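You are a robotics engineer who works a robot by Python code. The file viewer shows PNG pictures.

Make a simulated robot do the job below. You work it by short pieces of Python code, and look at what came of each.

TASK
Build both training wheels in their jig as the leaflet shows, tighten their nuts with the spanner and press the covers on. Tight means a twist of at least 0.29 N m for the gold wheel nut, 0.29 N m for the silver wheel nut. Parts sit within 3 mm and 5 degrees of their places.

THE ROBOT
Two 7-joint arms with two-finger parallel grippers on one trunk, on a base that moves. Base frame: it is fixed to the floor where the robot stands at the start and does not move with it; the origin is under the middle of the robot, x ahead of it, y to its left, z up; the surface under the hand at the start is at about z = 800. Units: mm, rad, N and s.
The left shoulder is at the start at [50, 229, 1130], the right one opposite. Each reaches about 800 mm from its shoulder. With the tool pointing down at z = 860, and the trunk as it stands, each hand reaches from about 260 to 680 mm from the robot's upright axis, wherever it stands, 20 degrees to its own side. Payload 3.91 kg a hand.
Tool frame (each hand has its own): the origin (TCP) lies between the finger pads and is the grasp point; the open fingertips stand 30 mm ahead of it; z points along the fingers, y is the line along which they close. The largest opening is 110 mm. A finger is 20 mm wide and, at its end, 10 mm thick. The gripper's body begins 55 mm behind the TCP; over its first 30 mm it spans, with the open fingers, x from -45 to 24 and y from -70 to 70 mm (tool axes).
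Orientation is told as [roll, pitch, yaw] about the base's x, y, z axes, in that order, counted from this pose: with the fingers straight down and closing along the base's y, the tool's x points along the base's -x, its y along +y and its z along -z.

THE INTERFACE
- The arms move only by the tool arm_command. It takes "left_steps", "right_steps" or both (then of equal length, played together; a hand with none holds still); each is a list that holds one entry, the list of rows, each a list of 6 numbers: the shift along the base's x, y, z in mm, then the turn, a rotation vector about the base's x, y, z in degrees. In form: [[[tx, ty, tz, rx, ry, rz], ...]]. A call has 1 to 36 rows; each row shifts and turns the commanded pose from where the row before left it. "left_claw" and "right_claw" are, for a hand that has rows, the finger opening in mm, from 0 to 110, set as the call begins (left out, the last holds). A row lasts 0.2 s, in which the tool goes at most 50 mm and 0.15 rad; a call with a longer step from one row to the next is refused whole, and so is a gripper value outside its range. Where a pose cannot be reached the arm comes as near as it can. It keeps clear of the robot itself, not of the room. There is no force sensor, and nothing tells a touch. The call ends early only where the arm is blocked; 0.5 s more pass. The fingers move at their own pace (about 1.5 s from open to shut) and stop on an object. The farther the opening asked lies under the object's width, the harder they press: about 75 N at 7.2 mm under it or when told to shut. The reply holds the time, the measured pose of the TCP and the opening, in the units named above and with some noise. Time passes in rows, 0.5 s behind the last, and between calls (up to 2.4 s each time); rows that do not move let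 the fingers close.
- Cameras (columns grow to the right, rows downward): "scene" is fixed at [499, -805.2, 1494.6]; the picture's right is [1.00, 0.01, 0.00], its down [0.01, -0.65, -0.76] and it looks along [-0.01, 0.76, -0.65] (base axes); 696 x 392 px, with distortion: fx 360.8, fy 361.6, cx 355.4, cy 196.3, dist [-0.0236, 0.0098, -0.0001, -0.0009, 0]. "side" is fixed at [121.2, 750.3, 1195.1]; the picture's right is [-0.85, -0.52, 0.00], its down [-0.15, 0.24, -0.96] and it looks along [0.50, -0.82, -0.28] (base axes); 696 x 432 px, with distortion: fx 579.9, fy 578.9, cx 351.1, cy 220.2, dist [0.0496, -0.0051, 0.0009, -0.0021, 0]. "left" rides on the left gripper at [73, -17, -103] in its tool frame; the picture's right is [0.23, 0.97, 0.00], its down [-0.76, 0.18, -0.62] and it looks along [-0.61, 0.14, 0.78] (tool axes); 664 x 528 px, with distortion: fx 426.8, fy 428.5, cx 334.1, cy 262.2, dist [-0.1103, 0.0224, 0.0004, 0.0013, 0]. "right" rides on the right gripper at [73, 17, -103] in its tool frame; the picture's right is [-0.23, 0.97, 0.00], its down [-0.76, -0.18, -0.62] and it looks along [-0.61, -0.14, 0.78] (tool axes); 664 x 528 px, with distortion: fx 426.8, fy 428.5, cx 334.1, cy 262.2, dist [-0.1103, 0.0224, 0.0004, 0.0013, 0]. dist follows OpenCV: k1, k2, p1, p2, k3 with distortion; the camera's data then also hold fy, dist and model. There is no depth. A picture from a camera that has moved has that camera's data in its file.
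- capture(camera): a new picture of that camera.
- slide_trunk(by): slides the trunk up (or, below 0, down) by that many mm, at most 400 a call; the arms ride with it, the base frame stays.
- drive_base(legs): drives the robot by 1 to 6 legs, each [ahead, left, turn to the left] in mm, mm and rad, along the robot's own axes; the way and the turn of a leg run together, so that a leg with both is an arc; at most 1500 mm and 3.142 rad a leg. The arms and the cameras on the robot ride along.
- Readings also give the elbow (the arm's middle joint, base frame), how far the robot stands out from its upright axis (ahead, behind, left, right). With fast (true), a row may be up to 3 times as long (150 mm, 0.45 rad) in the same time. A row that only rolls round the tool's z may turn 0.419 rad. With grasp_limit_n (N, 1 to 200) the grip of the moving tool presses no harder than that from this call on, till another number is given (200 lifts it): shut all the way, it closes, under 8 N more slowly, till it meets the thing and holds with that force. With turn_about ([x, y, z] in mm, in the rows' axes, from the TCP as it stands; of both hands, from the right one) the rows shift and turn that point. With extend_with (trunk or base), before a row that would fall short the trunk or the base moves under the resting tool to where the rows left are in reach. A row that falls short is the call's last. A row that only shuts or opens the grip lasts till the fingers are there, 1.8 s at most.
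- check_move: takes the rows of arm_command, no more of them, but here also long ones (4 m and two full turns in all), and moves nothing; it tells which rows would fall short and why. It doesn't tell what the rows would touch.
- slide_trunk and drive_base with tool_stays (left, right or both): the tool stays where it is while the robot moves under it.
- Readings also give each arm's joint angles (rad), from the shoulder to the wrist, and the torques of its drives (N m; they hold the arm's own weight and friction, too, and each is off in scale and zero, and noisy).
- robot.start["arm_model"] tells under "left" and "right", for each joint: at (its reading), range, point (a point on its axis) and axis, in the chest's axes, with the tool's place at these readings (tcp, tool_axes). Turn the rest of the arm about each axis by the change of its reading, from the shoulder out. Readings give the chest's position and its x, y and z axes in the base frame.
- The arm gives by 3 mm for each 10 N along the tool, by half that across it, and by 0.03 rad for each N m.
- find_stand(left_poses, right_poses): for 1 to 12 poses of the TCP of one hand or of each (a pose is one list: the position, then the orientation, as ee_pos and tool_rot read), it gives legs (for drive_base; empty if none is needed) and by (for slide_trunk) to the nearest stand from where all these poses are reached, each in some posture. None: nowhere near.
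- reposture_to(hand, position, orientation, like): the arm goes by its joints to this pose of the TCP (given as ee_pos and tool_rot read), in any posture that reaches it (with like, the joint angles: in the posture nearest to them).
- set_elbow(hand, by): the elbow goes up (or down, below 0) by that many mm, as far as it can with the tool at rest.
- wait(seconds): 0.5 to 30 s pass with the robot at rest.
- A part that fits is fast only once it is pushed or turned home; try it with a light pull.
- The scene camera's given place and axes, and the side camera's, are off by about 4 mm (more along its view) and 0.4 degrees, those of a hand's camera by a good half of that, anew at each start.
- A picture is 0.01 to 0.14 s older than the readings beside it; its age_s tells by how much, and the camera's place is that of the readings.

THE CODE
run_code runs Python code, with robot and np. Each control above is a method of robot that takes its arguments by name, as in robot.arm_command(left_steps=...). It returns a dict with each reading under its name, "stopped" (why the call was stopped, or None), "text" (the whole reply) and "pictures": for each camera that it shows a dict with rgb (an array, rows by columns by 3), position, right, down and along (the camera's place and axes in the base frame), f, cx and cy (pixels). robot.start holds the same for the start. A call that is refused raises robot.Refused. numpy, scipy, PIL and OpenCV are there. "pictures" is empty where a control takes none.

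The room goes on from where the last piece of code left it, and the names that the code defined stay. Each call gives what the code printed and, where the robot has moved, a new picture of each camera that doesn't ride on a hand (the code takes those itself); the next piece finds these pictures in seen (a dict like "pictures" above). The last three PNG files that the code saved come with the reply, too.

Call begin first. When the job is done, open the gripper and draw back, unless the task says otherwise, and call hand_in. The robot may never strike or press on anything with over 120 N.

Request:
begin()

```text
The code runs in /workdir/runs/start0.
time_s: 0.0
left_ee_pos: [396.5, 127.5, 1120.6]
left_tool_rot: [-0.001, -0.002, 0.002]
left_gripper_width: 109.8
left_joint angles: [1.991, 0.641, -1.497, 1.833, -1.155, 1.787, -1.89]
left_joint torques: [13.52, -0.67, 6.48, -1.86, 0.08, 0.04, 0.05]
left_elbow: [287.6, 397.6, 1237.8]
right_ee_pos: [378.5, -295.1, 1093.5]
right_tool_rot: [0.0, 0.002, 0.001]
right_gripper_width: 109.9
right_joint angles: [-0.339, 2.241, 0.545, 1.979, -0.948, 1.428, -2.484]
right_joint torques: [8.69, 6.1, 4.46, -3.61, 0.16, -0.01, -0.11]
right_elbow: [133.1, -465.9, 1313.1]
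trunk travel left (down, up): [-350.0, 153.0]
robot x, y, heading: [3.7, -0.1, -0.002]
stands out: [442.0, 295.0, 458.0, 540.0]
chest position: [-1.4, 0.3, 1129.3]
chest axes: [[1.0, 0.0, 0.0], [0.0, 1.0, 0.0], [0.0, 0.0, 1.0]]
at 0 s; pictures: scene, side
```

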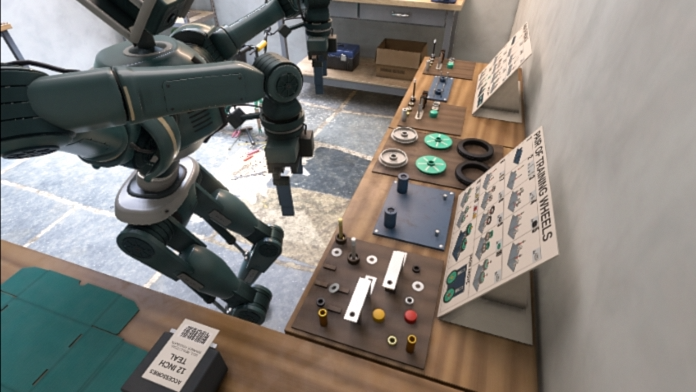

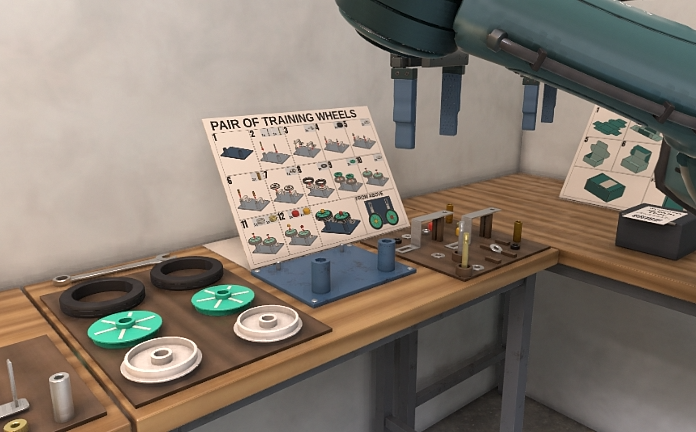

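```python
from PIL import Image
import cv2, json
print(robot.start.keys())
print(robot.start['arm_model'])
for c in ['left','right']:
    r=robot.capture(camera=c)
    p=r['pictures'][c]
    Image.fromarray(p['rgb']).save(f'{c}.png')
    print({k:v for k,v in p.items() if k!='rgb'})
print(r['text'])
```

```text
dict_keys(['stopped', 'text', 'time_s', 'left_ee_pos', 'left_tool_rot', 'left_gripper_width', 'left_joint angles', 'left_joint torques', 'left_elbow', 'right_ee_pos', 'right_tool_rot', 'right_gripper_width', 'right_joint angles', 'right_joint torques', 'right_elbow', 'trunk travel left (down, up)', 'robot x, y, heading', 'stands out', 'chest position', 'chest axes', 'pictures', 'arm_model'])
{'left': {'at': [1.99072, 0.64106, -1.49819, 1.83172, -1.15471, 1.78652, -1.89089], 'range': [[-1.15192, 2.96706], [-0.40143, 2.56563], [-2.56563, 2.56563], [0.03491, 2.51327], [-2.86234, 2.86234], [-2.00713, 2.00713], [-3.00197, 3.00197]], 'point': [[50.0, 164.6, 0.0], [50.0, 229.0, 0.0], [118.1, 284.6, 30.4], [287.2, 398.4, 107.5], [333.6, 316.9, 136.0], [396.6, 127.8, 179.7], [396.7, 127.8, 124.7]], 'axis': [[0.0, -1.0, 0.0], [-0.4076, 0.0, 0.9131], [-0.7319, -0.598, -0.3267], [0.4462, -0.0581, -0.8931], [-0.3088, 0.9266, -0.2146], [0.9487, 0.3163, 0.0007], [-0.0009, 0.0003, 1.0]], 'slides': [False, False, False, False, False, False, False], 'tcp': [396.8, 127.8, -10.3], 'tool_axes': [[-1.0, -0.0018, -0.0009], [-0.0018, 1.0, -0.0003], [0.0009, -0.0003, -1.0]]}, 'right': {'at': [-0.3379, 2.24135, 0.54384, 1.97903, -0.94771, 1.42785, -2.48273], 'range': [[-1.15192, 2.96706], [-0.40143, 2.56563], [-2.56563, 2.56563], [0.03491, 2.51327], [-2.86234, 2.86234], [-2.00713, 2.00713], [-3.00197, 3.00197]], 'point': [[50.0, -164.6, 0.0], [50.0, -229.0, 0.0], [69.2, -301.9, 54.5], [132.7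, -465.4, 183.7], [219.1, -419.1, 181.6], [378.7, -295.4, 152.6], [378.7, -295.4, 97.6]], 'axis': [[0.0, -1.0, 0.0], [-0.9434, 0.0, 0.3315], [0.2061, -0.7834, 0.5863], [-0.2658, 0.5318, 0.804], [0.7825, 0.6061, -0.1422], [-0.6123, 0.7906, 0.0003], [0.0001, 0.0004, -1.0]], 'slides': [False, False, False, False, False, False, False], 'tcp': [378.7, -295.3, -37.4], 'tool_axes': [[-1.0, -0.0002, -0.0001], [-0.0002, 1.0, 0.0004], [0.0001, 0.0004, -1.0]]}}
{'position': array([ 324.8,  111.2, 1223.7]), 'right': array([-0.2282,  0.9736, -0.002 ]), 'down': array([0.7611, 0.1797, 0.6232]), 'along': array([ 0.6072,  0.1406, -0.7821]), 'f': 426.8, 'cx': 334.1, 'cy': 262.2, 'fy': 428.5, 'dist': array([-0.1103,  0.0224,  0.0004,  0.0013,  0.    ]), 'model': 'radial', 'age_s': 0.039}
{'position': array([ 305.2, -278.7, 1195.3]), 'right': array([0.2272, 0.9739, 0.0011]), 'down': array([ 0.7627, -0.1787,  0.6216]), 'along': array([ 0.6055, -0.1403, -0.7834]), 'f': 426.8, 'cx': 334.1, 'cy': 262.2, 'fy': 428.5, 'dist': array([-0.1103,  0.0224,  0.0004,  0.0013,  0.    ]), 'model': 'radial', 'age_s': 0.033}
taken
at 0 s; pictures: left.png, right.png
```

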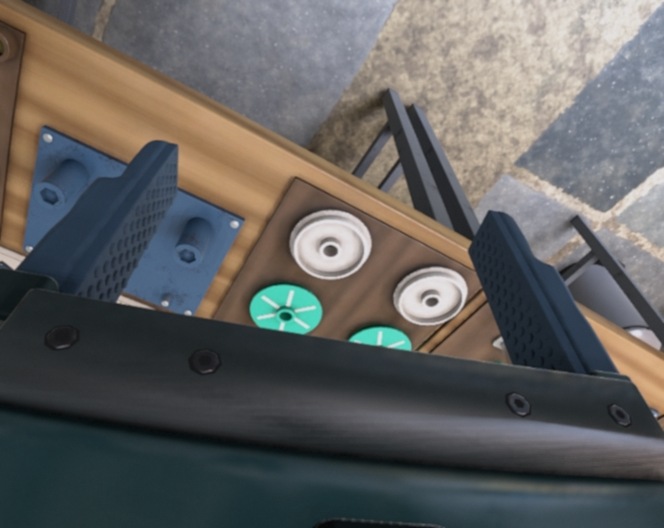

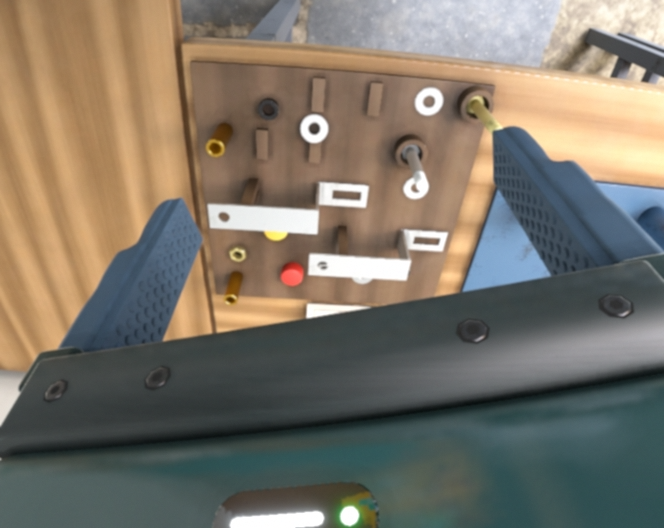

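```python
from scipy.spatial.transform import Rotation as Rot
import time
R0=np.array([[-1,0,0],[0,1,0],[0,0,-1.]])
def rpy2R(rpy): return Rot.from_euler('xyz',rpy).as_matrix()@R0
def R2rpy(R): return Rot.from_matrix(R@R0.T).as_euler('xyz')
def Kof(p): return np.array([[p['f'],0,p['cx']],[0,p.get('fy',p['f']),p['cy']],[0,0,1.]])
def Rc(p): return np.array([p['right'],p['down'],p['along']],float).T
def ray(p,uv):
    u=cv2.undistortPointsIter(np.array(uv,float).reshape(-1,1,2),Kof(p),np.array(p['dist'],float),None,None,(3,50,1e-9)).reshape(-1,2)
    d=np.c_[u,np.ones(len(u))]@Rc(p).T
    d/=np.linalg.norm(d,axis=1)[:,None]
    return d[0] if np.ndim(uv)==1 else d
def onz(p,uv,z):
    d=ray(p,uv); o=np.array(p['position'],float)
    if d.ndim==1: return o+d*(z-o[2])/d[2]
    return o+d*((z-o[2])/d[:,2])[:,None]
def proj(p,X):
    X=np.array(X,float); Y=(X.reshape(-1,3)-p['position'])@Rc(p)
    u=cv2.projectPoints(Y.reshape(-1,1,3),np.zeros(3),np.zeros(3),Kof(p),np.array(p['dist'],float))[0].reshape(-1,2)
    return u[0] if X.ndim==1 else u
def tri(obs):
    A=np.zeros((3,3));b=np.zeros(3)
    for p,uv in obs:
        d=ray(p,uv);M=np.eye(3)-np.outer(d,d);A+=M;b+=M@np.array(p['position'],float)
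    X=np.linalg.solve(A,b)
    return X,[np.round(proj(p,X)-uv,1) for p,uv in obs]
np.set_printoptions(precision=2,suppress=True,linewidth=150)
S=robot.start['pictures']
sc,sd=S['scene'],S['side']
print(tri([(sc,(541,127)),(sd,(202,119))]))
print(tri([(sc,(558,255)),(sd,(367,106))]))
print(tri([(sc,(437,317)),(sd,(411,226))]))
print(tri([(sc,(403,176)),(sd,(320,260))]))
print(tri([(sc,(390,210)),(sd,(386,241))]))
print(tri([(sc,(404,133)),(sd,(161,354))]))
print(tri([(sc,(437,140)),(sd,(124,322))]))
def zoom(p,box,s,name):
    im=Image.fromarray(p['rgb']).crop(box); im=im.resize((int(im.width*s),int(im.height*s)),Image.LANCZOS); im.save(name)
zoom(sd,(190,95,430,285),5,'a.png')
zoom(sc,(280,100,570,380),4,'b.png')
```

```text
(array([ 937.1 ,  -45.34, 1065.67]), [array([ 1.1, -1.6]), array([1.3, 2.1])])
(array([ 809.77, -442.96, 1067.94]), [array([ 1.2, -1. ]), array([0.7, 0.7])])
(array([ 667.03, -397.24,  810.62]), [array([0.1, 0. ]), array([0.1, 0. ])])
(array([629.87,  17.56, 864.82]), [array([ 0.5, -0.4]), array([1. , 0.7])])
(array([ 584.01, -125.53,  864.91]), [array([ 0.8, -0.5]), array([1.2, 0.6])])
(array([664.03, 317.23, 827.86]), [array([ 0.4, -0.4]), array([1.3, 1.1])])
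(array([777.99, 280.67, 825.03]), [array([ 0.9, -1. ]), array([2.5, 2.4])])
at 0 s; pictures: a.png, b.png
```

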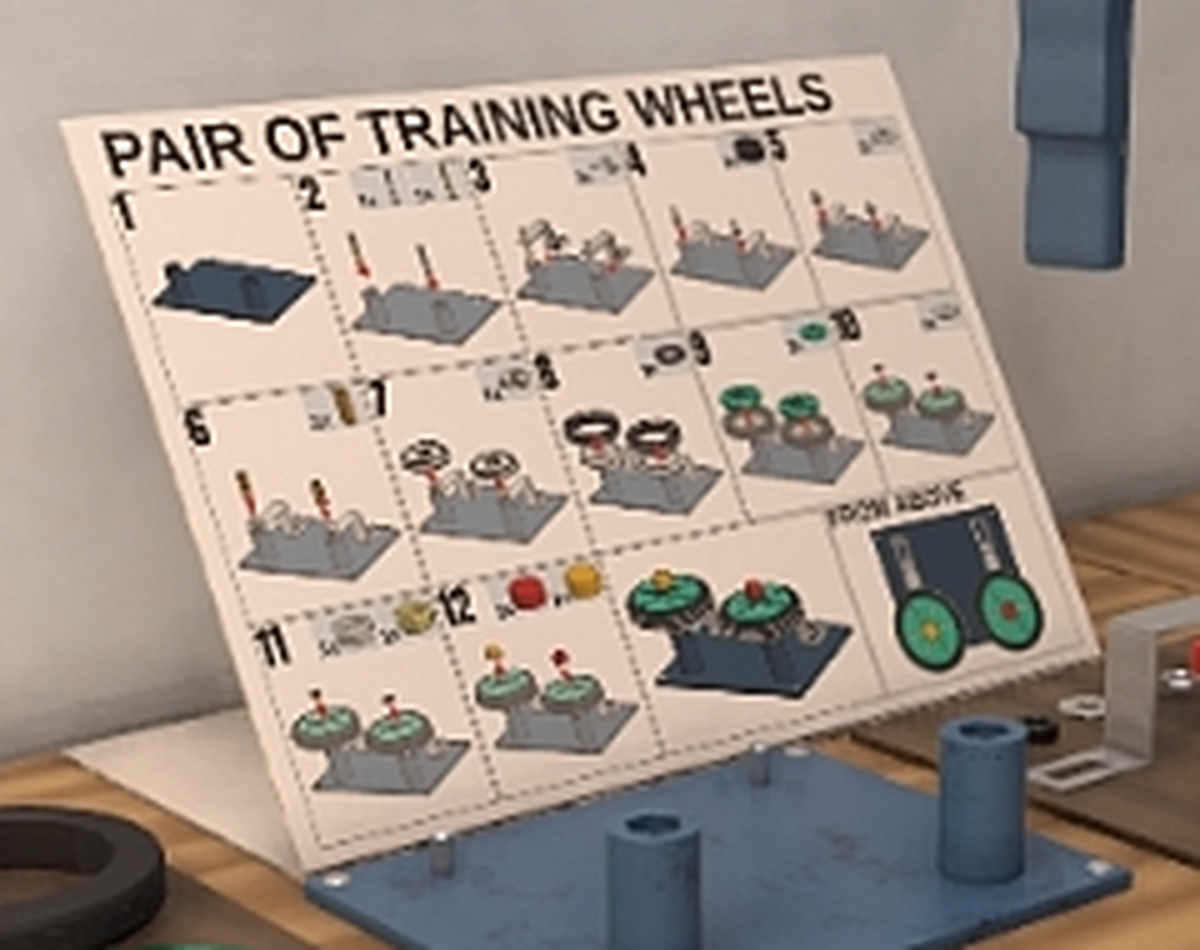

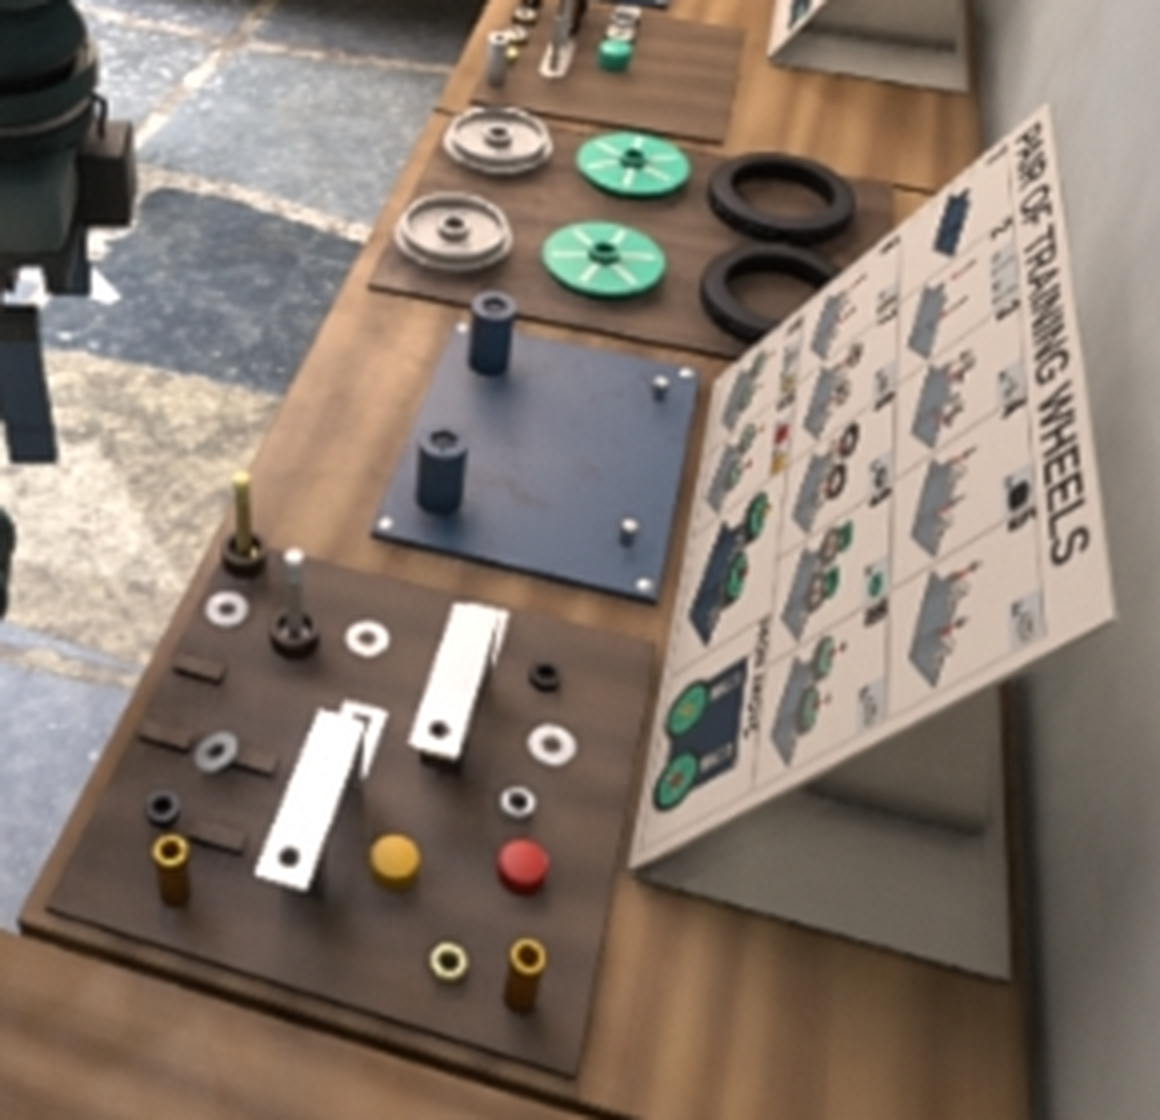

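```python
ST={}
def upd(r):
    for k,v in r.items():
        if k not in('pictures','text','arm_model'): ST[k]=v
    return r
upd(robot.start)
def pos(h): return np.array(ST[h+'_ee_pos'],float)
def ori(h): return rpy2R(ST[h+'_tool_rot'])
def Rz(a): return Rot.from_euler('z',a,degrees=True).as_matrix()
def Ry(a): return Rot.from_euler('y',a,degrees=True).as_matrix()
def Rx(a): return Rot.from_euler('x',a,degrees=True).as_matrix()
def TR(yaw=0,pitch=0,roll=0): return Rz(yaw)@Ry(pitch)@Rx(roll)@R0
def mkrows(p0,Ra,p1,Rb,step=40,astep=7.5,n=None):
    d=np.array(p1,float)-p0; rv=np.degrees(Rot.from_matrix(Rb@Ra.T).as_rotvec())
    if n is None: n=int(max(1,np.ceil(np.linalg.norm(d)/step),np.ceil(np.linalg.norm(rv)/astep)))
    return [list(map(float,np.r_[d/n,rv/n]))]*n
def send(h,rows,claw=None,**kw):
    r=None
    for i in range(0,len(rows),36):
        a={h+'_steps':[rows[i:i+36]]}
        if claw is not None: a[h+'_claw']=float(claw)
        r=upd(robot.arm_command(**a,**kw))
        if r['stopped']:
            print('STOPPED',r['stopped']); break
    return r
def move(h,p=None,R=None,claw=None,step=40,astep=7.5,**kw):
    p=pos(h) if p is None else np.array(p,float); R=ori(h) if R is None else R
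    r=send(h,mkrows(pos(h),ori(h),p,R,step,astep),claw,**kw)
    e=pos(h)-p; ea=np.degrees(Rot.from_matrix(ori(h)@R.T).as_rotvec())
    if np.linalg.norm(e)>3 or np.linalg.norm(ea)>1.5: print('move err',h,e,ea)
    return r
def chk(h,p,R):
    r=robot.check_move(**{h+'_steps':[mkrows(pos(h),ori(h),p,R,150,20)]}); return r['text']
PICS={}
def cap(c,name=None,save=True):
    r=upd(robot.capture(camera=c)); p=r['pictures'][c]
    if c in('left','right'): p['tcp']=pos(c); p['R']=ori(c)
    if name: PICS[name]=p
    if save: Image.fromarray(p['rgb']).save((name or c)+'.png')
    return p
CAMOFF={'left':np.array([73,-17,-103.]),'right':np.array([73,17,-103.])}
TL=np.array([937,-45,1066.]);TRr=np.array([810,-443,1067.]);BR=np.array([667,-397,810.]);BL=TL+BR-TRr
lx=(TRr-TL)/np.linalg.norm(TRr-TL); ly=(BR-TRr); ly-=lx*(ly@lx); ly/=np.linalg.norm(ly); ln=np.cross(lx,ly)
print(lx,ly,ln,np.degrees(np.arctan2(ln[1],ln[0])))
def lookpose(h,X,dist,R,uv=(334,150)):
    rt=np.array([0.23 if h=='left' else -0.23,0.97,0]);dn=np.array([-0.76,0.18 if h=='left' else -0.18,-0.62]);al=np.array([-0.61,0.14 if h=='left' else -0.14,0.78])
    d=al+rt*(uv[0]-334)/427+dn*(uv[1]-262)/428; d/=np.linalg.norm(d)
    return np.array(X)-R@(d*dist+CAMOFF[h])
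Rl=TR(-17.7,-38)
C=(TL+BR)/2
P=lookpose('right',C,330,Rl); print(P,(P-C)@ln)
print(chk('right',P,Rl))
```

```text
[-0.3  -0.95  0.  ] [-0.48  0.15 -0.86] [ 0.82 -0.26 -0.5 ] -17.777809888647134
[ 645.72 -157.8  1058.23] -205.80997894598798
right hand would fall short: row 3 (row 3: joint 1, 2 at its end (1 is at the shoulder); short by 60.0 mm and 0.14 rad; another posture of the arm reaches the last pose; with extend_with the robot looks for a place from which the rows are in reach)
at 0 s; pictures: scene, side
```

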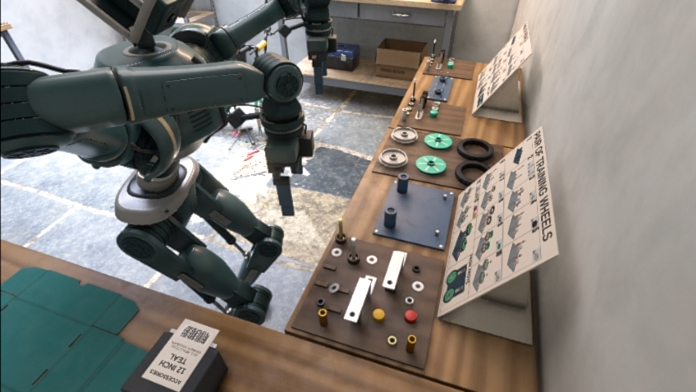

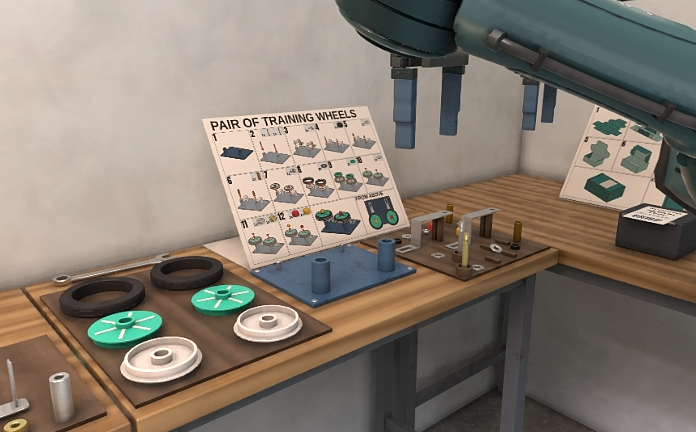

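```python
AM=robot.start['arm_model']
def fk(h,q,full=False):
    m=AM[h]; T=np.eye(4); pts=[];axs=[]
    for i in range(7):
        a=np.array(m['axis'][i]);a=a/np.linalg.norm(a);p=np.array(m['point'][i])
        pts.append(T[:3,:3]@p+T[:3,3]);axs.append(T[:3,:3]@a)
        Ri=Rot.from_rotvec(a*(q[i]-m['at'][i])).as_matrix();Ti=np.eye(4);Ti[:3,:3]=Ri;Ti[:3,3]=p-Ri@p
        T=T@Ti
    P=T[:3,:3]@np.array(m['tcp'])+T[:3,3];R=T[:3,:3]@np.array(m['tool_axes']).T
    return (P,R,np.array(pts),np.array(axs)) if full else (P,R)
for h in('left','right'):
    print(fk(h,np.zeros(7),True))
for uv in[(287,330),(0,241),(150,290),(389,120),(430,370),(540,380)]:
    print(uv,onz(sc,uv,800))
for uv in[(558,248),(135,405),(22,288)]:
    print(uv,onz(sd,uv,800))
print('spanner',onz(sd,(63,279),805),onz(sd,(160,258),805))
print('tyres',onz(sd,(102,292),825),onz(sd,(186,268),825))
print('floor pts',[onz(sc,uv,100) for uv in [(258,305),(268,318),(245,322)]])
```

```text
(array([  50.02,  229.  , -800.04]), array([[-1., -0., -0.],
       [-0.,  1., -0.],
       [ 0., -0., -1.]]), array([[  50.  ,  164.6 ,    0.  ],
       [  50.  ,  229.  ,    0.  ],
       [  49.99,  228.96,  -93.02],
       [  69.95,  228.98, -310.03],
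       [  49.98,  228.99, -405.99],
       [  50.05,  229.01, -610.04],
       [  50.05,  228.96, -665.04]]), array([[ 0., -1.,  0.],
       [ 1.,  0., -0.],
       [ 0.,  0.,  1.],
       [-0., -1.,  0.],
       [ 0., -0.,  1.],
       [ 0., -1., -0.],
       [ 0.,  0.,  1.]]))
(array([  49.97, -229.05, -799.92]), array([[-1., -0., -0.],
       [-0.,  1., -0.],
       [ 0., -0., -1.]]), array([[  50.  , -164.6 ,    0.  ],
       [  50.  , -229.  ,    0.  ],
       [  50.05, -228.97,  -93.02],
       [  70.03, -229.04, -309.95],
       [  49.98, -229.02, -405.93],
       [  49.98, -229.1 , -609.92],
       [  49.99, -229.09, -664.92]]), array([[ 0., -1.,  0.],
       [-1.,  0.,  0.],
       [ 0., -0., -1.],
       [ 0., -1.,  0.],
       [ 0., -0., -1.],
       [ 0., -1.,  0.],
       [-0., -0., -1.]]))
(287, 330) [ 354.28 -423.18  800.  ]
(0, 241) [-431.9  -185.46  800.  ]
(150, 290) [  26.98 -329.72  800.  ]
(389, 120) [619.52 458.2  800.  ]
(430, 370) [ 638.37 -502.71  800.  ]
(540, 380) [ 841.69 -520.7   800.  ]
(558, 248) [ 354.51 -447.37  800.  ]
(135, 405) [642.   378.44 800.  ]
(22, 288) [1089.92  248.01  800.  ]
spanner [1056.59  195.41  805.  ] [997.47  34.79 805.  ]
tyres [906.1  225.78 825.  ] [873.05  83.25 825.  ]
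floor pts [array([ 62.95,  78.29, 100.  ]), array([119.01,  15.83, 100.  ]), array([ 25.13,  -4.  , 100.  ])]
at 0 s; pictures: none, as the robot has not moved
```

```python
YB=-17.75
RB=Rz(YB)
def B(u,v,z): return RB@np.array([u,v,z],float)
def toB(X): return np.array(X,float)@RB
def base_now():
    x,y,th=ST['robot x, y, heading']; b=toB([x,y,0]); return b[0],b[1],np.degrees(th)-YB
def drive_to(u,v,dth=0,**kw):
    x,y,th=ST['robot x, y, heading']; T=B(u,v,0)-np.array([x,y,0]); l=Rz(-np.degrees(th))@T
    legs=[[float(l[0]),float(l[1]),0.0]]
    a=np.radians(YB+dth)-th
    if abs(a)>0.01: legs.append([0,0,float(a)])
    r=upd(robot.drive_base(legs=legs,**kw))
    print('base',np.round(base_now(),1),r['stopped']); return r
r=drive_to(40,100)
print(r['text'])
```

```text
base [35.5 98.3 -0.1] None
time_s: 2.5
left_ee_pos: [481.8, 87.1, 1120.1]
left_tool_rot: [-0.001, 0.0, -0.307]
left_gripper_width: 109.8
left_joint angles: [1.991, 0.641, -1.499, 1.831, -1.155, 1.787, -1.89]
left_joint torques: [13.32, -0.41, 6.58, -1.57, 0.05, -0.06, 0.0]
left_elbow: [455.8, 374.8, 1239.0]
right_ee_pos: [336.0, -311.3, 1092.4]
right_tool_rot: [-0.002, -0.001, -0.308]
right_gripper_width: 109.9
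right_joint angles: [-0.337, 2.241, 0.545, 1.979, -0.948, 1.428, -2.484]
right_joint torques: [8.13, 6.61, 4.48, -3.91, 0.17, 0.04, -0.08]
right_elbow: [48.6, -396.5, 1315.6]
trunk travel left (down, up): [-350.0, 153.0]
robot x, y, heading: [63.8, 82.8, -0.311]
stands out: [442.0, 295.0, 458.0, 540.0]
chest position: [65.3, 85.9, 1130.4]
chest axes: [[0.9526, -0.3044, -0.0001], [0.3044, 0.9526, -0.0001], [0.0001, 0.0001, 1.0]]
at 3 s; pictures: scene, side
```

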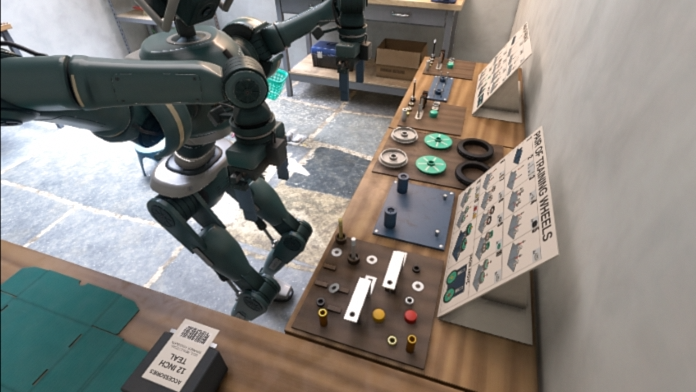

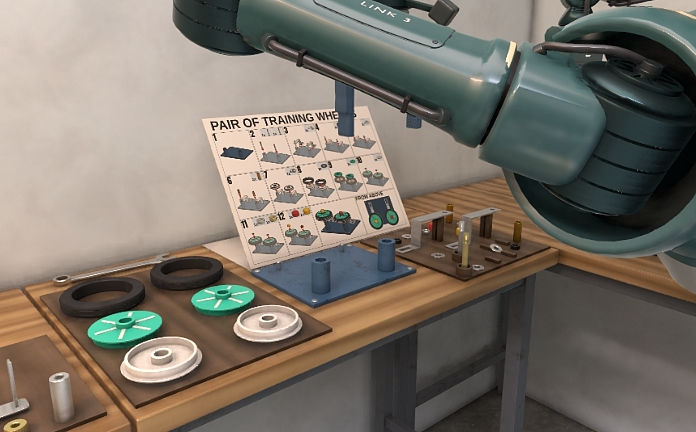

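```python
def pos(h): return toB(ST[h+'_ee_pos'])
def ori(h): return RB.T@rpy2R(ST[h+'_tool_rot'])
def qq(h): return np.array(ST[h+'_joint angles'])
def wid(h): return ST[h+'_gripper_width']
def rowsW(rows): return [list(map(float,np.r_[RB@np.array(r[:3]),RB@np.array(r[3:])])) for r in rows]
def send(h,rows,claw=None,**kw):
    r=None; rows=rowsW(rows)
    for i in range(0,len(rows),36):
        a={h+'_steps':[rows[i:i+36]]}
        if claw is not None: a[h+'_claw']=float(claw)
        r=upd(robot.arm_command(**a,**kw))
        if r['stopped']:
            print('STOPPED',r['stopped']); break
    return r
def chk(h,p,R):
    r=robot.check_move(**{h+'_steps':[rowsW(mkrows(pos(h),ori(h),p,R,60,10))]}); return r['text']
def picB(p):
    p=dict(p)
    for k in('position','right','down','along'): p[k]=toB(p[k])
    return p
def cap(c,name=None,save=True):
    r=upd(robot.capture(camera=c)); p=picB(r['pictures'][c])
    if c in('left','right'): p['tcp']=pos(c); p['R']=ori(c); p['w']=wid(c); p['q']=qq(c)
    if name: PICS[name]=p
    if save: Image.fromarray(p['rgb']).save((name or c)+'.png')
    return p
sc=picB(S['scene']); sd=picB(S['side'])
TL,TRr,BR,BL,lx,ly,ln=[toB(v) for v in(TL,TRr,BR,BL,lx,ly,ln)]
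print(TL,TRr,BR,BL)
def chest(): return toB(ST['chest position']), RB.T@np.array(ST['chest axes']).T
from scipy.optimize import least_squares
def ik(h,P,R,q0,ch=None,w=0.02):
    c,Rch=chest() if ch is None else ch
    Pl=Rch.T@(np.array(P)-c);Rl=Rch.T@R
    rg=np.array(AM[h]['range']);lo,hi=rg[:,0]+0.03,rg[:,1]-0.03
    def f(q):
        p,r=fk(h,q); return np.r_[(p-Pl)/10,Rot.from_matrix(r@Rl.T).as_rotvec()*30,w*(q-q0)]
    s=least_squares(f,np.clip(q0,lo+1e-3,hi-1e-3),bounds=(lo,hi))
    q=s.x; p,r,pts,_=fk(h,q,True)
    return q,np.linalg.norm(s.fun[:6]),Rch@pts[3]+c
def repost(h,P,R,like=None):
    kw={} if like is None else {'like':[float(x) for x in like]}
    r=upd(robot.reposture_to(hand=h,position=[float(x) for x in RB@np.array(P,float)],orientation=[float(x) for x in R2rpy(RB@R)],**kw))
    print('repost',h,pos(h),qq(h),r['stopped']); return r
for h in('left','right'):
    c,Rch=chest(); p,r=fk(h,qq(h)); print(h,Rch@p+c,pos(h))
rng=np.random.default_rng(0)
for P in([590,60,900],[550,-200,830]):
  sols=[]
  for i in range(14):
    rg=np.array(AM['right']['range']); q0=rng.uniform(rg[:,0],rg[:,1])*0.7
    q,e,el=ik('right',P,TR(),q0,ch=(np.array([130,100,1130.]),np.eye(3)))
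    if e<0.1: print(P,q,el)
```

```text
[ 906.11  242.8  1066.  ] [ 906.5  -174.97 1067.  ] [ 756.28 -174.76  810.  ] [755.9  243.01 809.  ]
left [ 432.97  229.94 1120.  ] [ 432.31  229.84 1120.1 ]
right [ 414.99 -193.27 1093.55] [ 414.91 -194.05 1092.4 ]
[590, 60, 900] [ 1.97  0.19 -2.23  1.6   2.01 -1.03  1.16] [ 468.16 -171.87 1237.67]
[590, 60, 900] [ 1.03  0.22 -0.98  1.6   1.01 -1.98  1.1 ] [ 447.6  -181.5   981.31]
[590, 60, 900] [ 1.39  0.35 -1.46  1.6  -1.74  1.62 -1.9 ] [ 473.31 -216.82 1077.77]
[590, 60, 900] [ 1.67  0.33 -1.83  1.6  -1.48  1.35 -1.89] [ 478.39 -211.41 1155.36]
[590, 60, 900] [ 1.03  0.22 -0.98  1.6   1.01 -1.98  1.1 ] [ 447.6  -181.5   981.32]
[590, 60, 900] [ 1.03  0.22 -0.98  1.6   1.01 -1.98  1.1 ] [ 447.6  -181.5   981.32]
[590, 60, 900] [ 1.03  0.22 -0.98  1.6   1.01 -1.98  1.1 ] [ 447.6  -181.5   981.32]
[550, -200, 830] [ 0.44  0.75 -0.41  1.88  0.9  -1.93  0.54] [ 296.93 -333.43  927.5 ]
[550, -200, 830] [ 0.41  0.68 -0.33  1.88  0.83 -1.98  0.49] [ 295.49 -319.83  913.86]
[550, -200, 830] [ 1.56  1.08 -1.91  1.88  1.45 -1.23  0.82] [ 343.01 -393.24 1121.11]
[550, -200, 830] [ 0.94  1.06 -1.14  1.88 -1.89  1.53 -2.39] [ 318.8  -391.3  1038.31]
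[550, -200, 830] [ 0.41  0.68 -0.33  1.88  0.83 -1.98  0.49] [ 295.49 -319.83  913.86]
[550, -200, 830] [ 0.82  1.03 -0.99  1.88  1.2  -1.59  0.73] [ 314.27 -386.65 1020.18]
at 3 s; pictures: none, as the robot has not moved
```

```python
P=np.array([450,-130,1080.])
q,e,el=ik('right',P,TR(),np.array([1.3,0.9,-1.5,1.9,1.4,-1.5,0.8])); print(q,e,el)
repost('right',P,TR(),q)
Rl=TR(0,-38); C=(TL+BR)/2
P=lookpose('right',C,330,Rl); print(P)
print(chk('right',P,Rl))
```

```text
[ 1.71  0.91 -1.29  1.89  1.79 -1.91  1.03] 1.287186847218462e-05 [ 288.2  -360.63 1164.88]
repost right [ 450.39 -130.4  1079.  ] [ 1.69  0.91 -1.27  1.9   1.77 -1.92  1.03] None
[ 663.1    46.72 1058.23]
every row is in reach
at 8 s; pictures: scene, side
```

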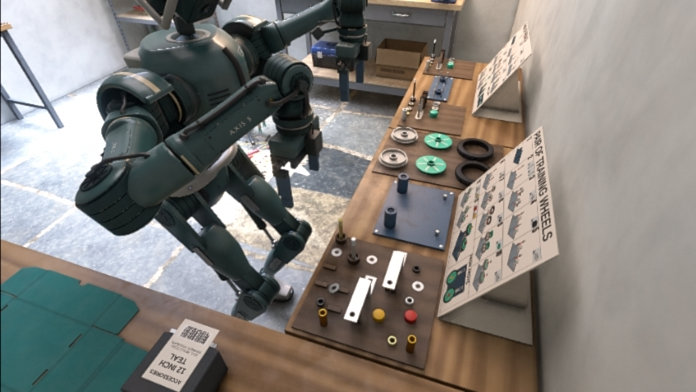

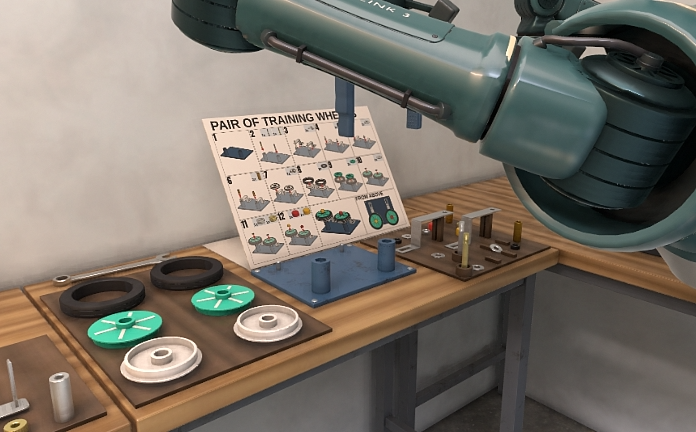

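```python
P=np.array([430,400,1060.])
q,e,el=ik('left',P,TR(),np.array([1.3,0.9,-1.5,1.9,1.4,-1.5,0.8])); print(q,e,el)
repost('left',P,TR(),q)
P=lookpose('right',C,330,Rl)
move('right',P,Rl)
p=cap('right','L0')
def rect(p,O,ex,ey,w,h,s,name=None):
    xs,ys=np.meshgrid(np.arange(int(w*s))/s,np.arange(int(h*s))/s)
    X=O+xs[...,None]*ex+ys[...,None]*ey
    Y=(X-p['position'])@Rc(p); x=Y[...,0]/Y[...,2];y=Y[...,1]/Y[...,2]
    k1,k2,p1,p2,k3=p['dist'];r2=x*x+y*y;d=1+k1*r2+k2*r2*r2
    xd=x*d+2*p1*x*y+p2*(r2+2*x*x);yd=y*d+p1*(r2+2*y*y)+2*p2*x*y
    im=cv2.remap(p['rgb'],(xd*p['f']+p['cx']).astype('f4'),(yd*p.get('fy',p['f'])+p['cy']).astype('f4'),cv2.INTER_CUBIC)
    if name: Image.fromarray(im).save(name)
    return im
rect(p,TL,lx,ly,420,298,3,'a.png');
```

```text
[ 1.64  1.14 -1.27  1.97  1.75 -1.9   0.87] 1.10358548626623e-05 [ 231.59  602.79 1150.52]
repost left [ 430.07  399.22 1060.  ] [ 1.59  1.13 -1.22  1.98  1.73 -1.91  0.87] None
at 15 s; pictures: scene, side, L0.png, a.png
```

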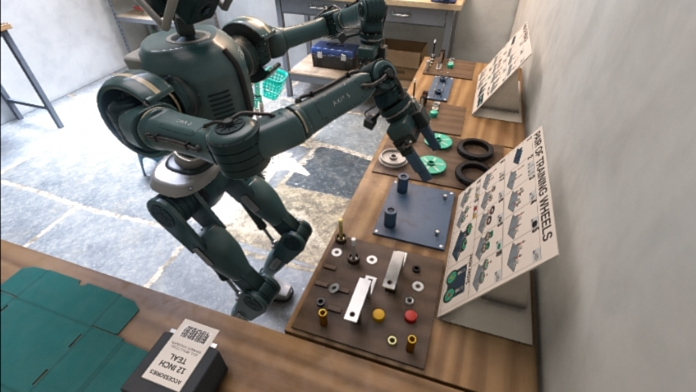

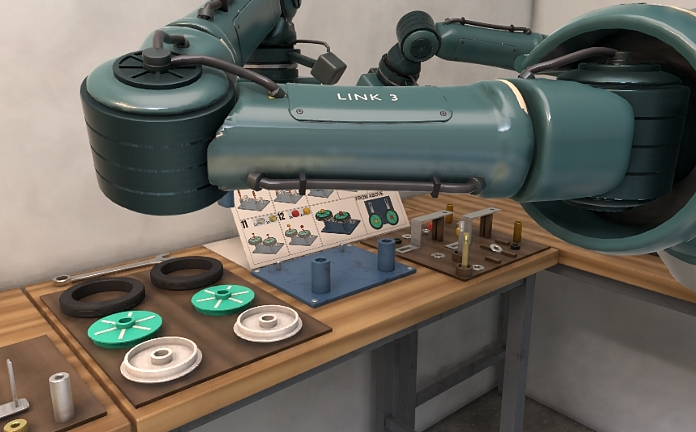

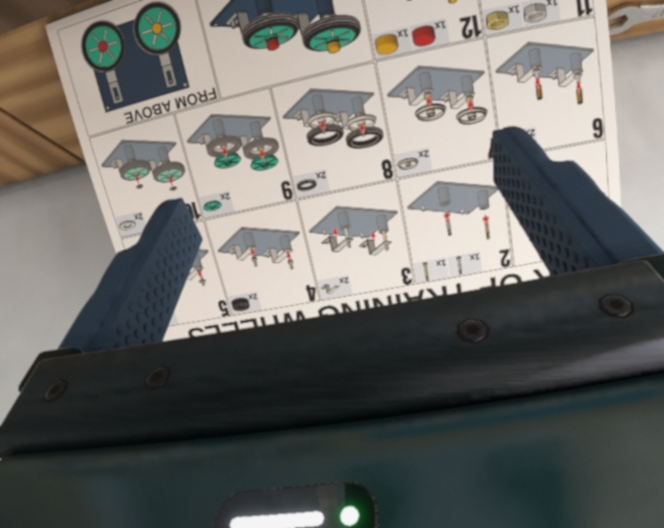

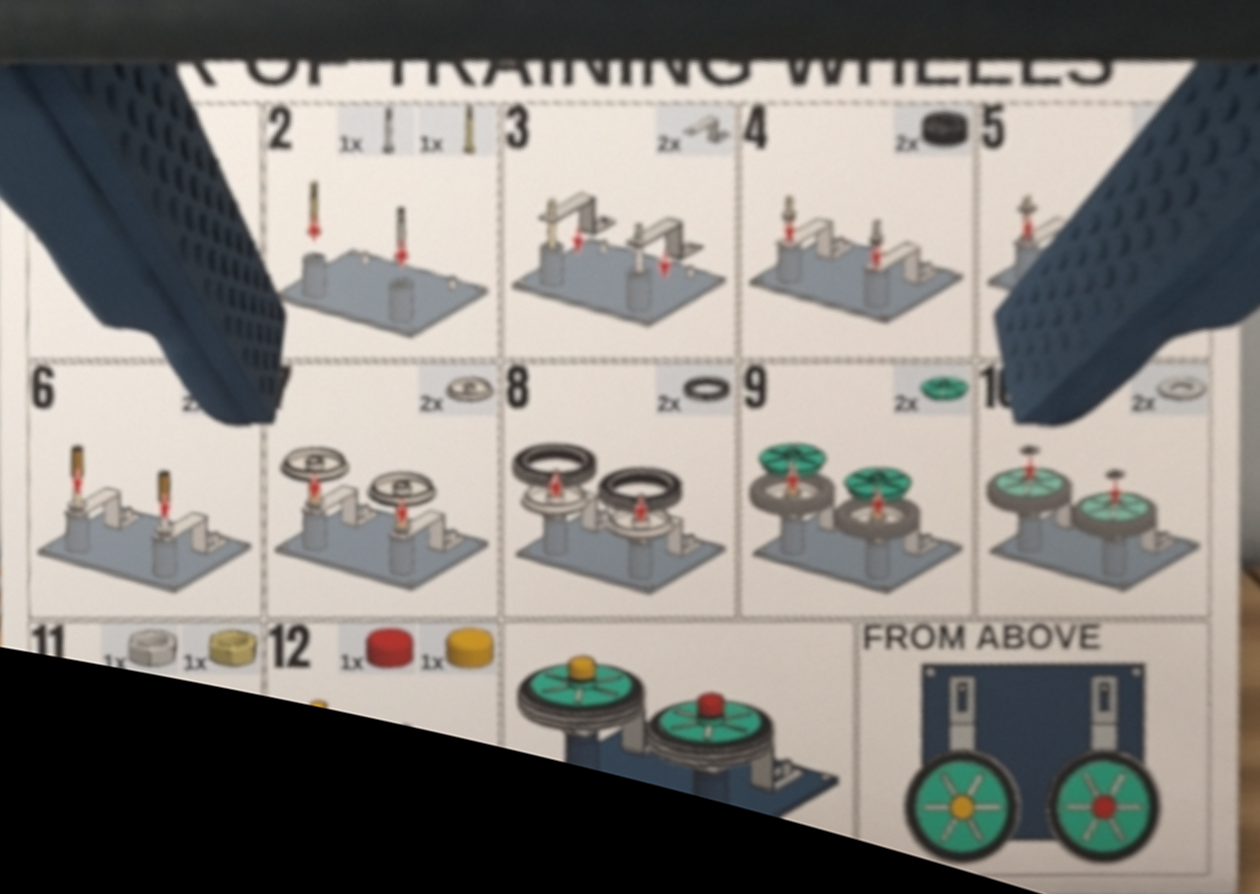

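```python
r=drive_to(125,100,tool_stays='right')
print(ST['stands out'],pos('right'),pos('left'))
def leaf(a,b,name,dist=210,w=200,hh=120):
    X=TL+lx*a+ly*b
    P=lookpose('right',X,dist,Rl,(334,130))
    print(P,'clear',-(P-TL)@ln)
    move('right',P,Rl)
    p=cap('right',name,save=False)
    rect(p,X-lx*w/2-ly*hh/2,lx,ly,w,hh,6,name+'.png')
leaf(165,85,'L1')
leaf(320,85,'L2')
leaf(90,240,'L3',dist=230)
```

```text
base [124.8 106.5   0.2] None
[564.0, 295.0, 568.0, 399.0] [ 663.63   45.48 1059.3 ] [ 521.01  401.45 1059.5 ]
[ 804.62   77.57 1064.14] clear 86.61363515999173
[ 804.77  -77.43 1064.51] clear 86.61363515999182
[709.23 153.79 940.37] clear 106.54788809443447
at 22 s; pictures: scene, side, L1.png, L2.png, L3.png
```

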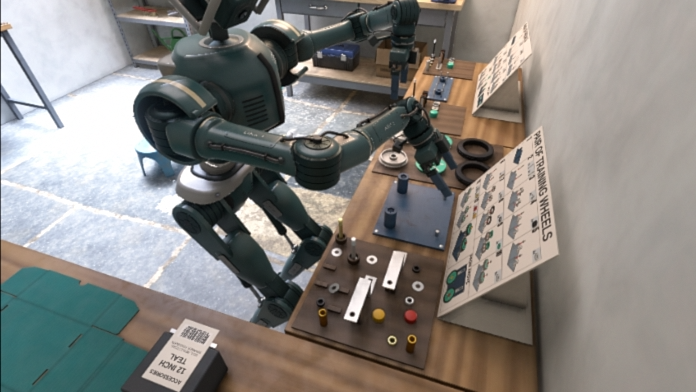

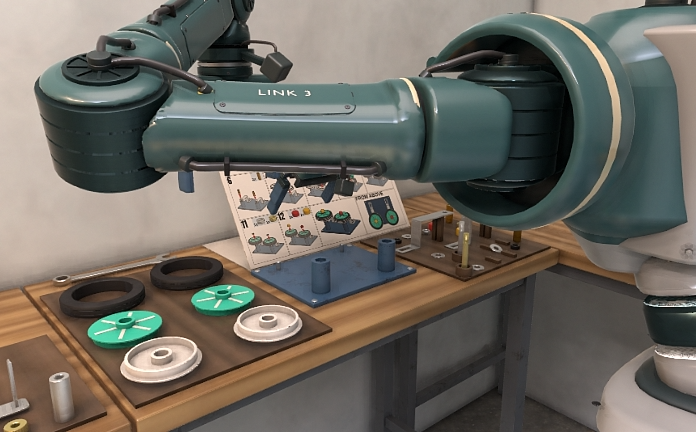

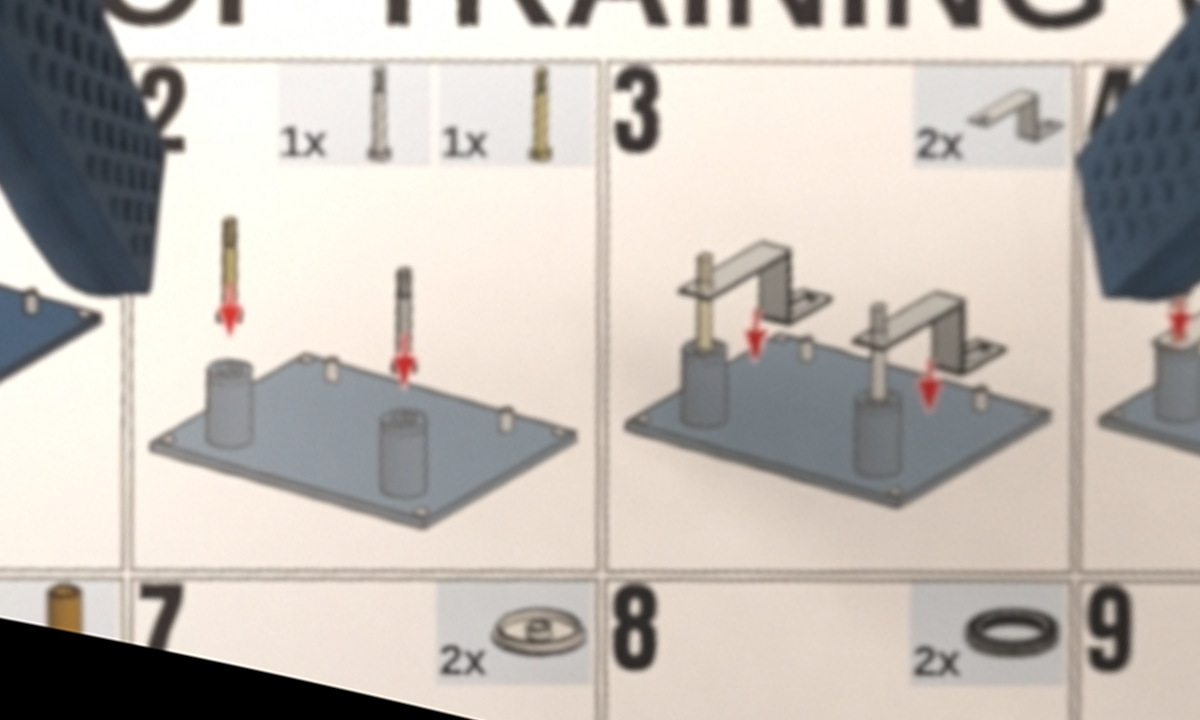

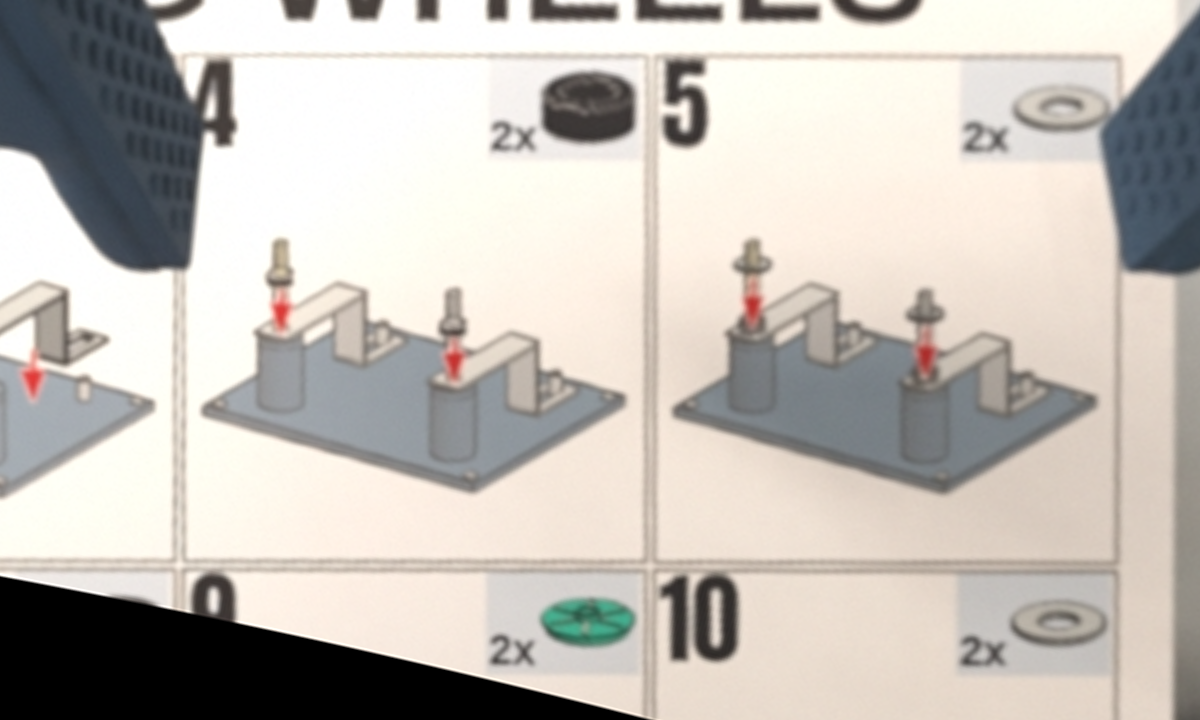

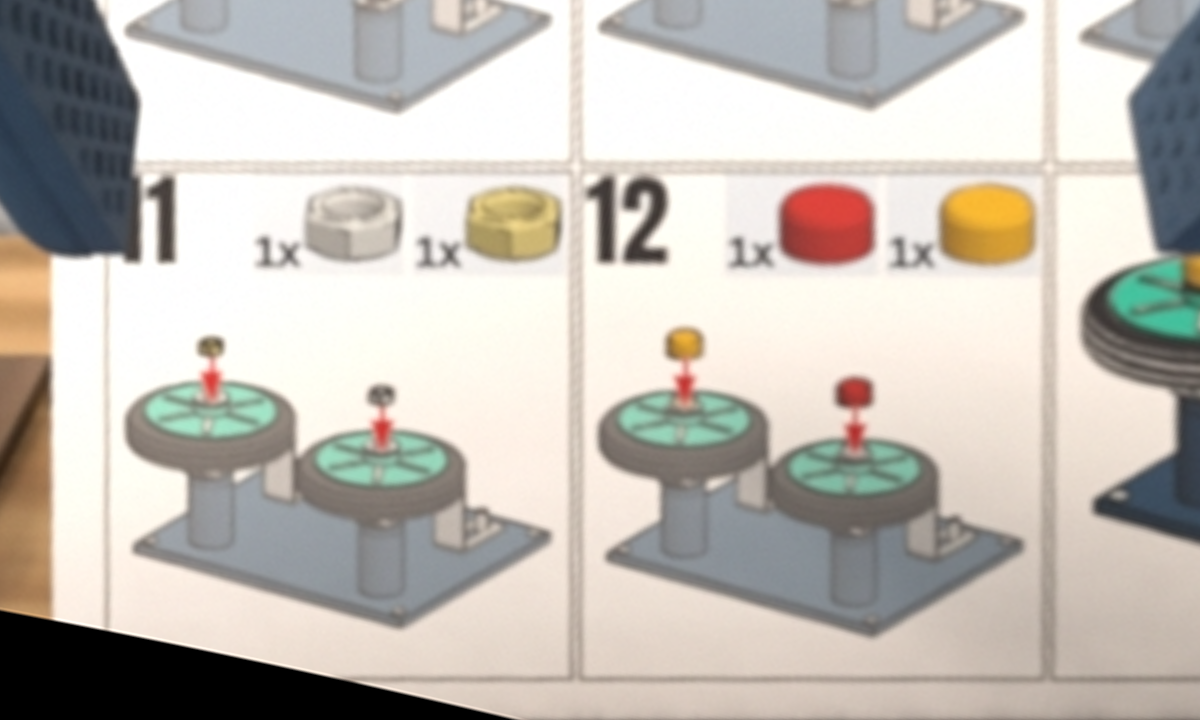

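```python
move('right',[620,130,1000],TR(0,-10))
move('right',lookpose('right',[630,133,830],300,TR(),(334,150)),TR())
p=cap('right','J0')
for i in range(4):
    r=cap('right',save=False); print(r['tcp'],R2rpy(r['R'])*1000,r['position'],r['q'])
move('right',lookpose('right',[545,-150,815],270,TR(),(334,130)),TR()); print(pos('right'))
p=cap('right','T0')
move('right',lookpose('right',[665,-150,815],270,TR(),(334,130)),TR()); print(pos('right'))
p=cap('right','T1')
```

```text
[ 583.93  142.92 1000.9 ] [-3.   1.   0.8] [ 510.66  159.89 1103.  ] [ 1.57  0.09 -1.37  1.4   1.53 -1.77  1.3 ]
[ 583.93  142.92 1000.9 ] [-3.   1.   0.8] [ 510.66  159.89 1103.  ] [ 1.57  0.09 -1.37  1.4   1.53 -1.77  1.3 ]
[ 583.93  142.92 1000.9 ] [-3.   1.   0.8] [ 510.66  159.89 1103.  ] [ 1.57  0.09 -1.37  1.4   1.53 -1.77  1.3 ]
[ 583.93  142.92 1000.9 ] [-3.   1.   0.8] [ 510.66  159.89 1103.  ] [ 1.57  0.09 -1.37  1.4   1.53 -1.77  1.3 ]
[ 520.62 -145.09  962.9 ]
[ 641.34 -144.35  963.8 ]
at 28 s; pictures: scene, side, J0.png, T0.png, T1.png
```

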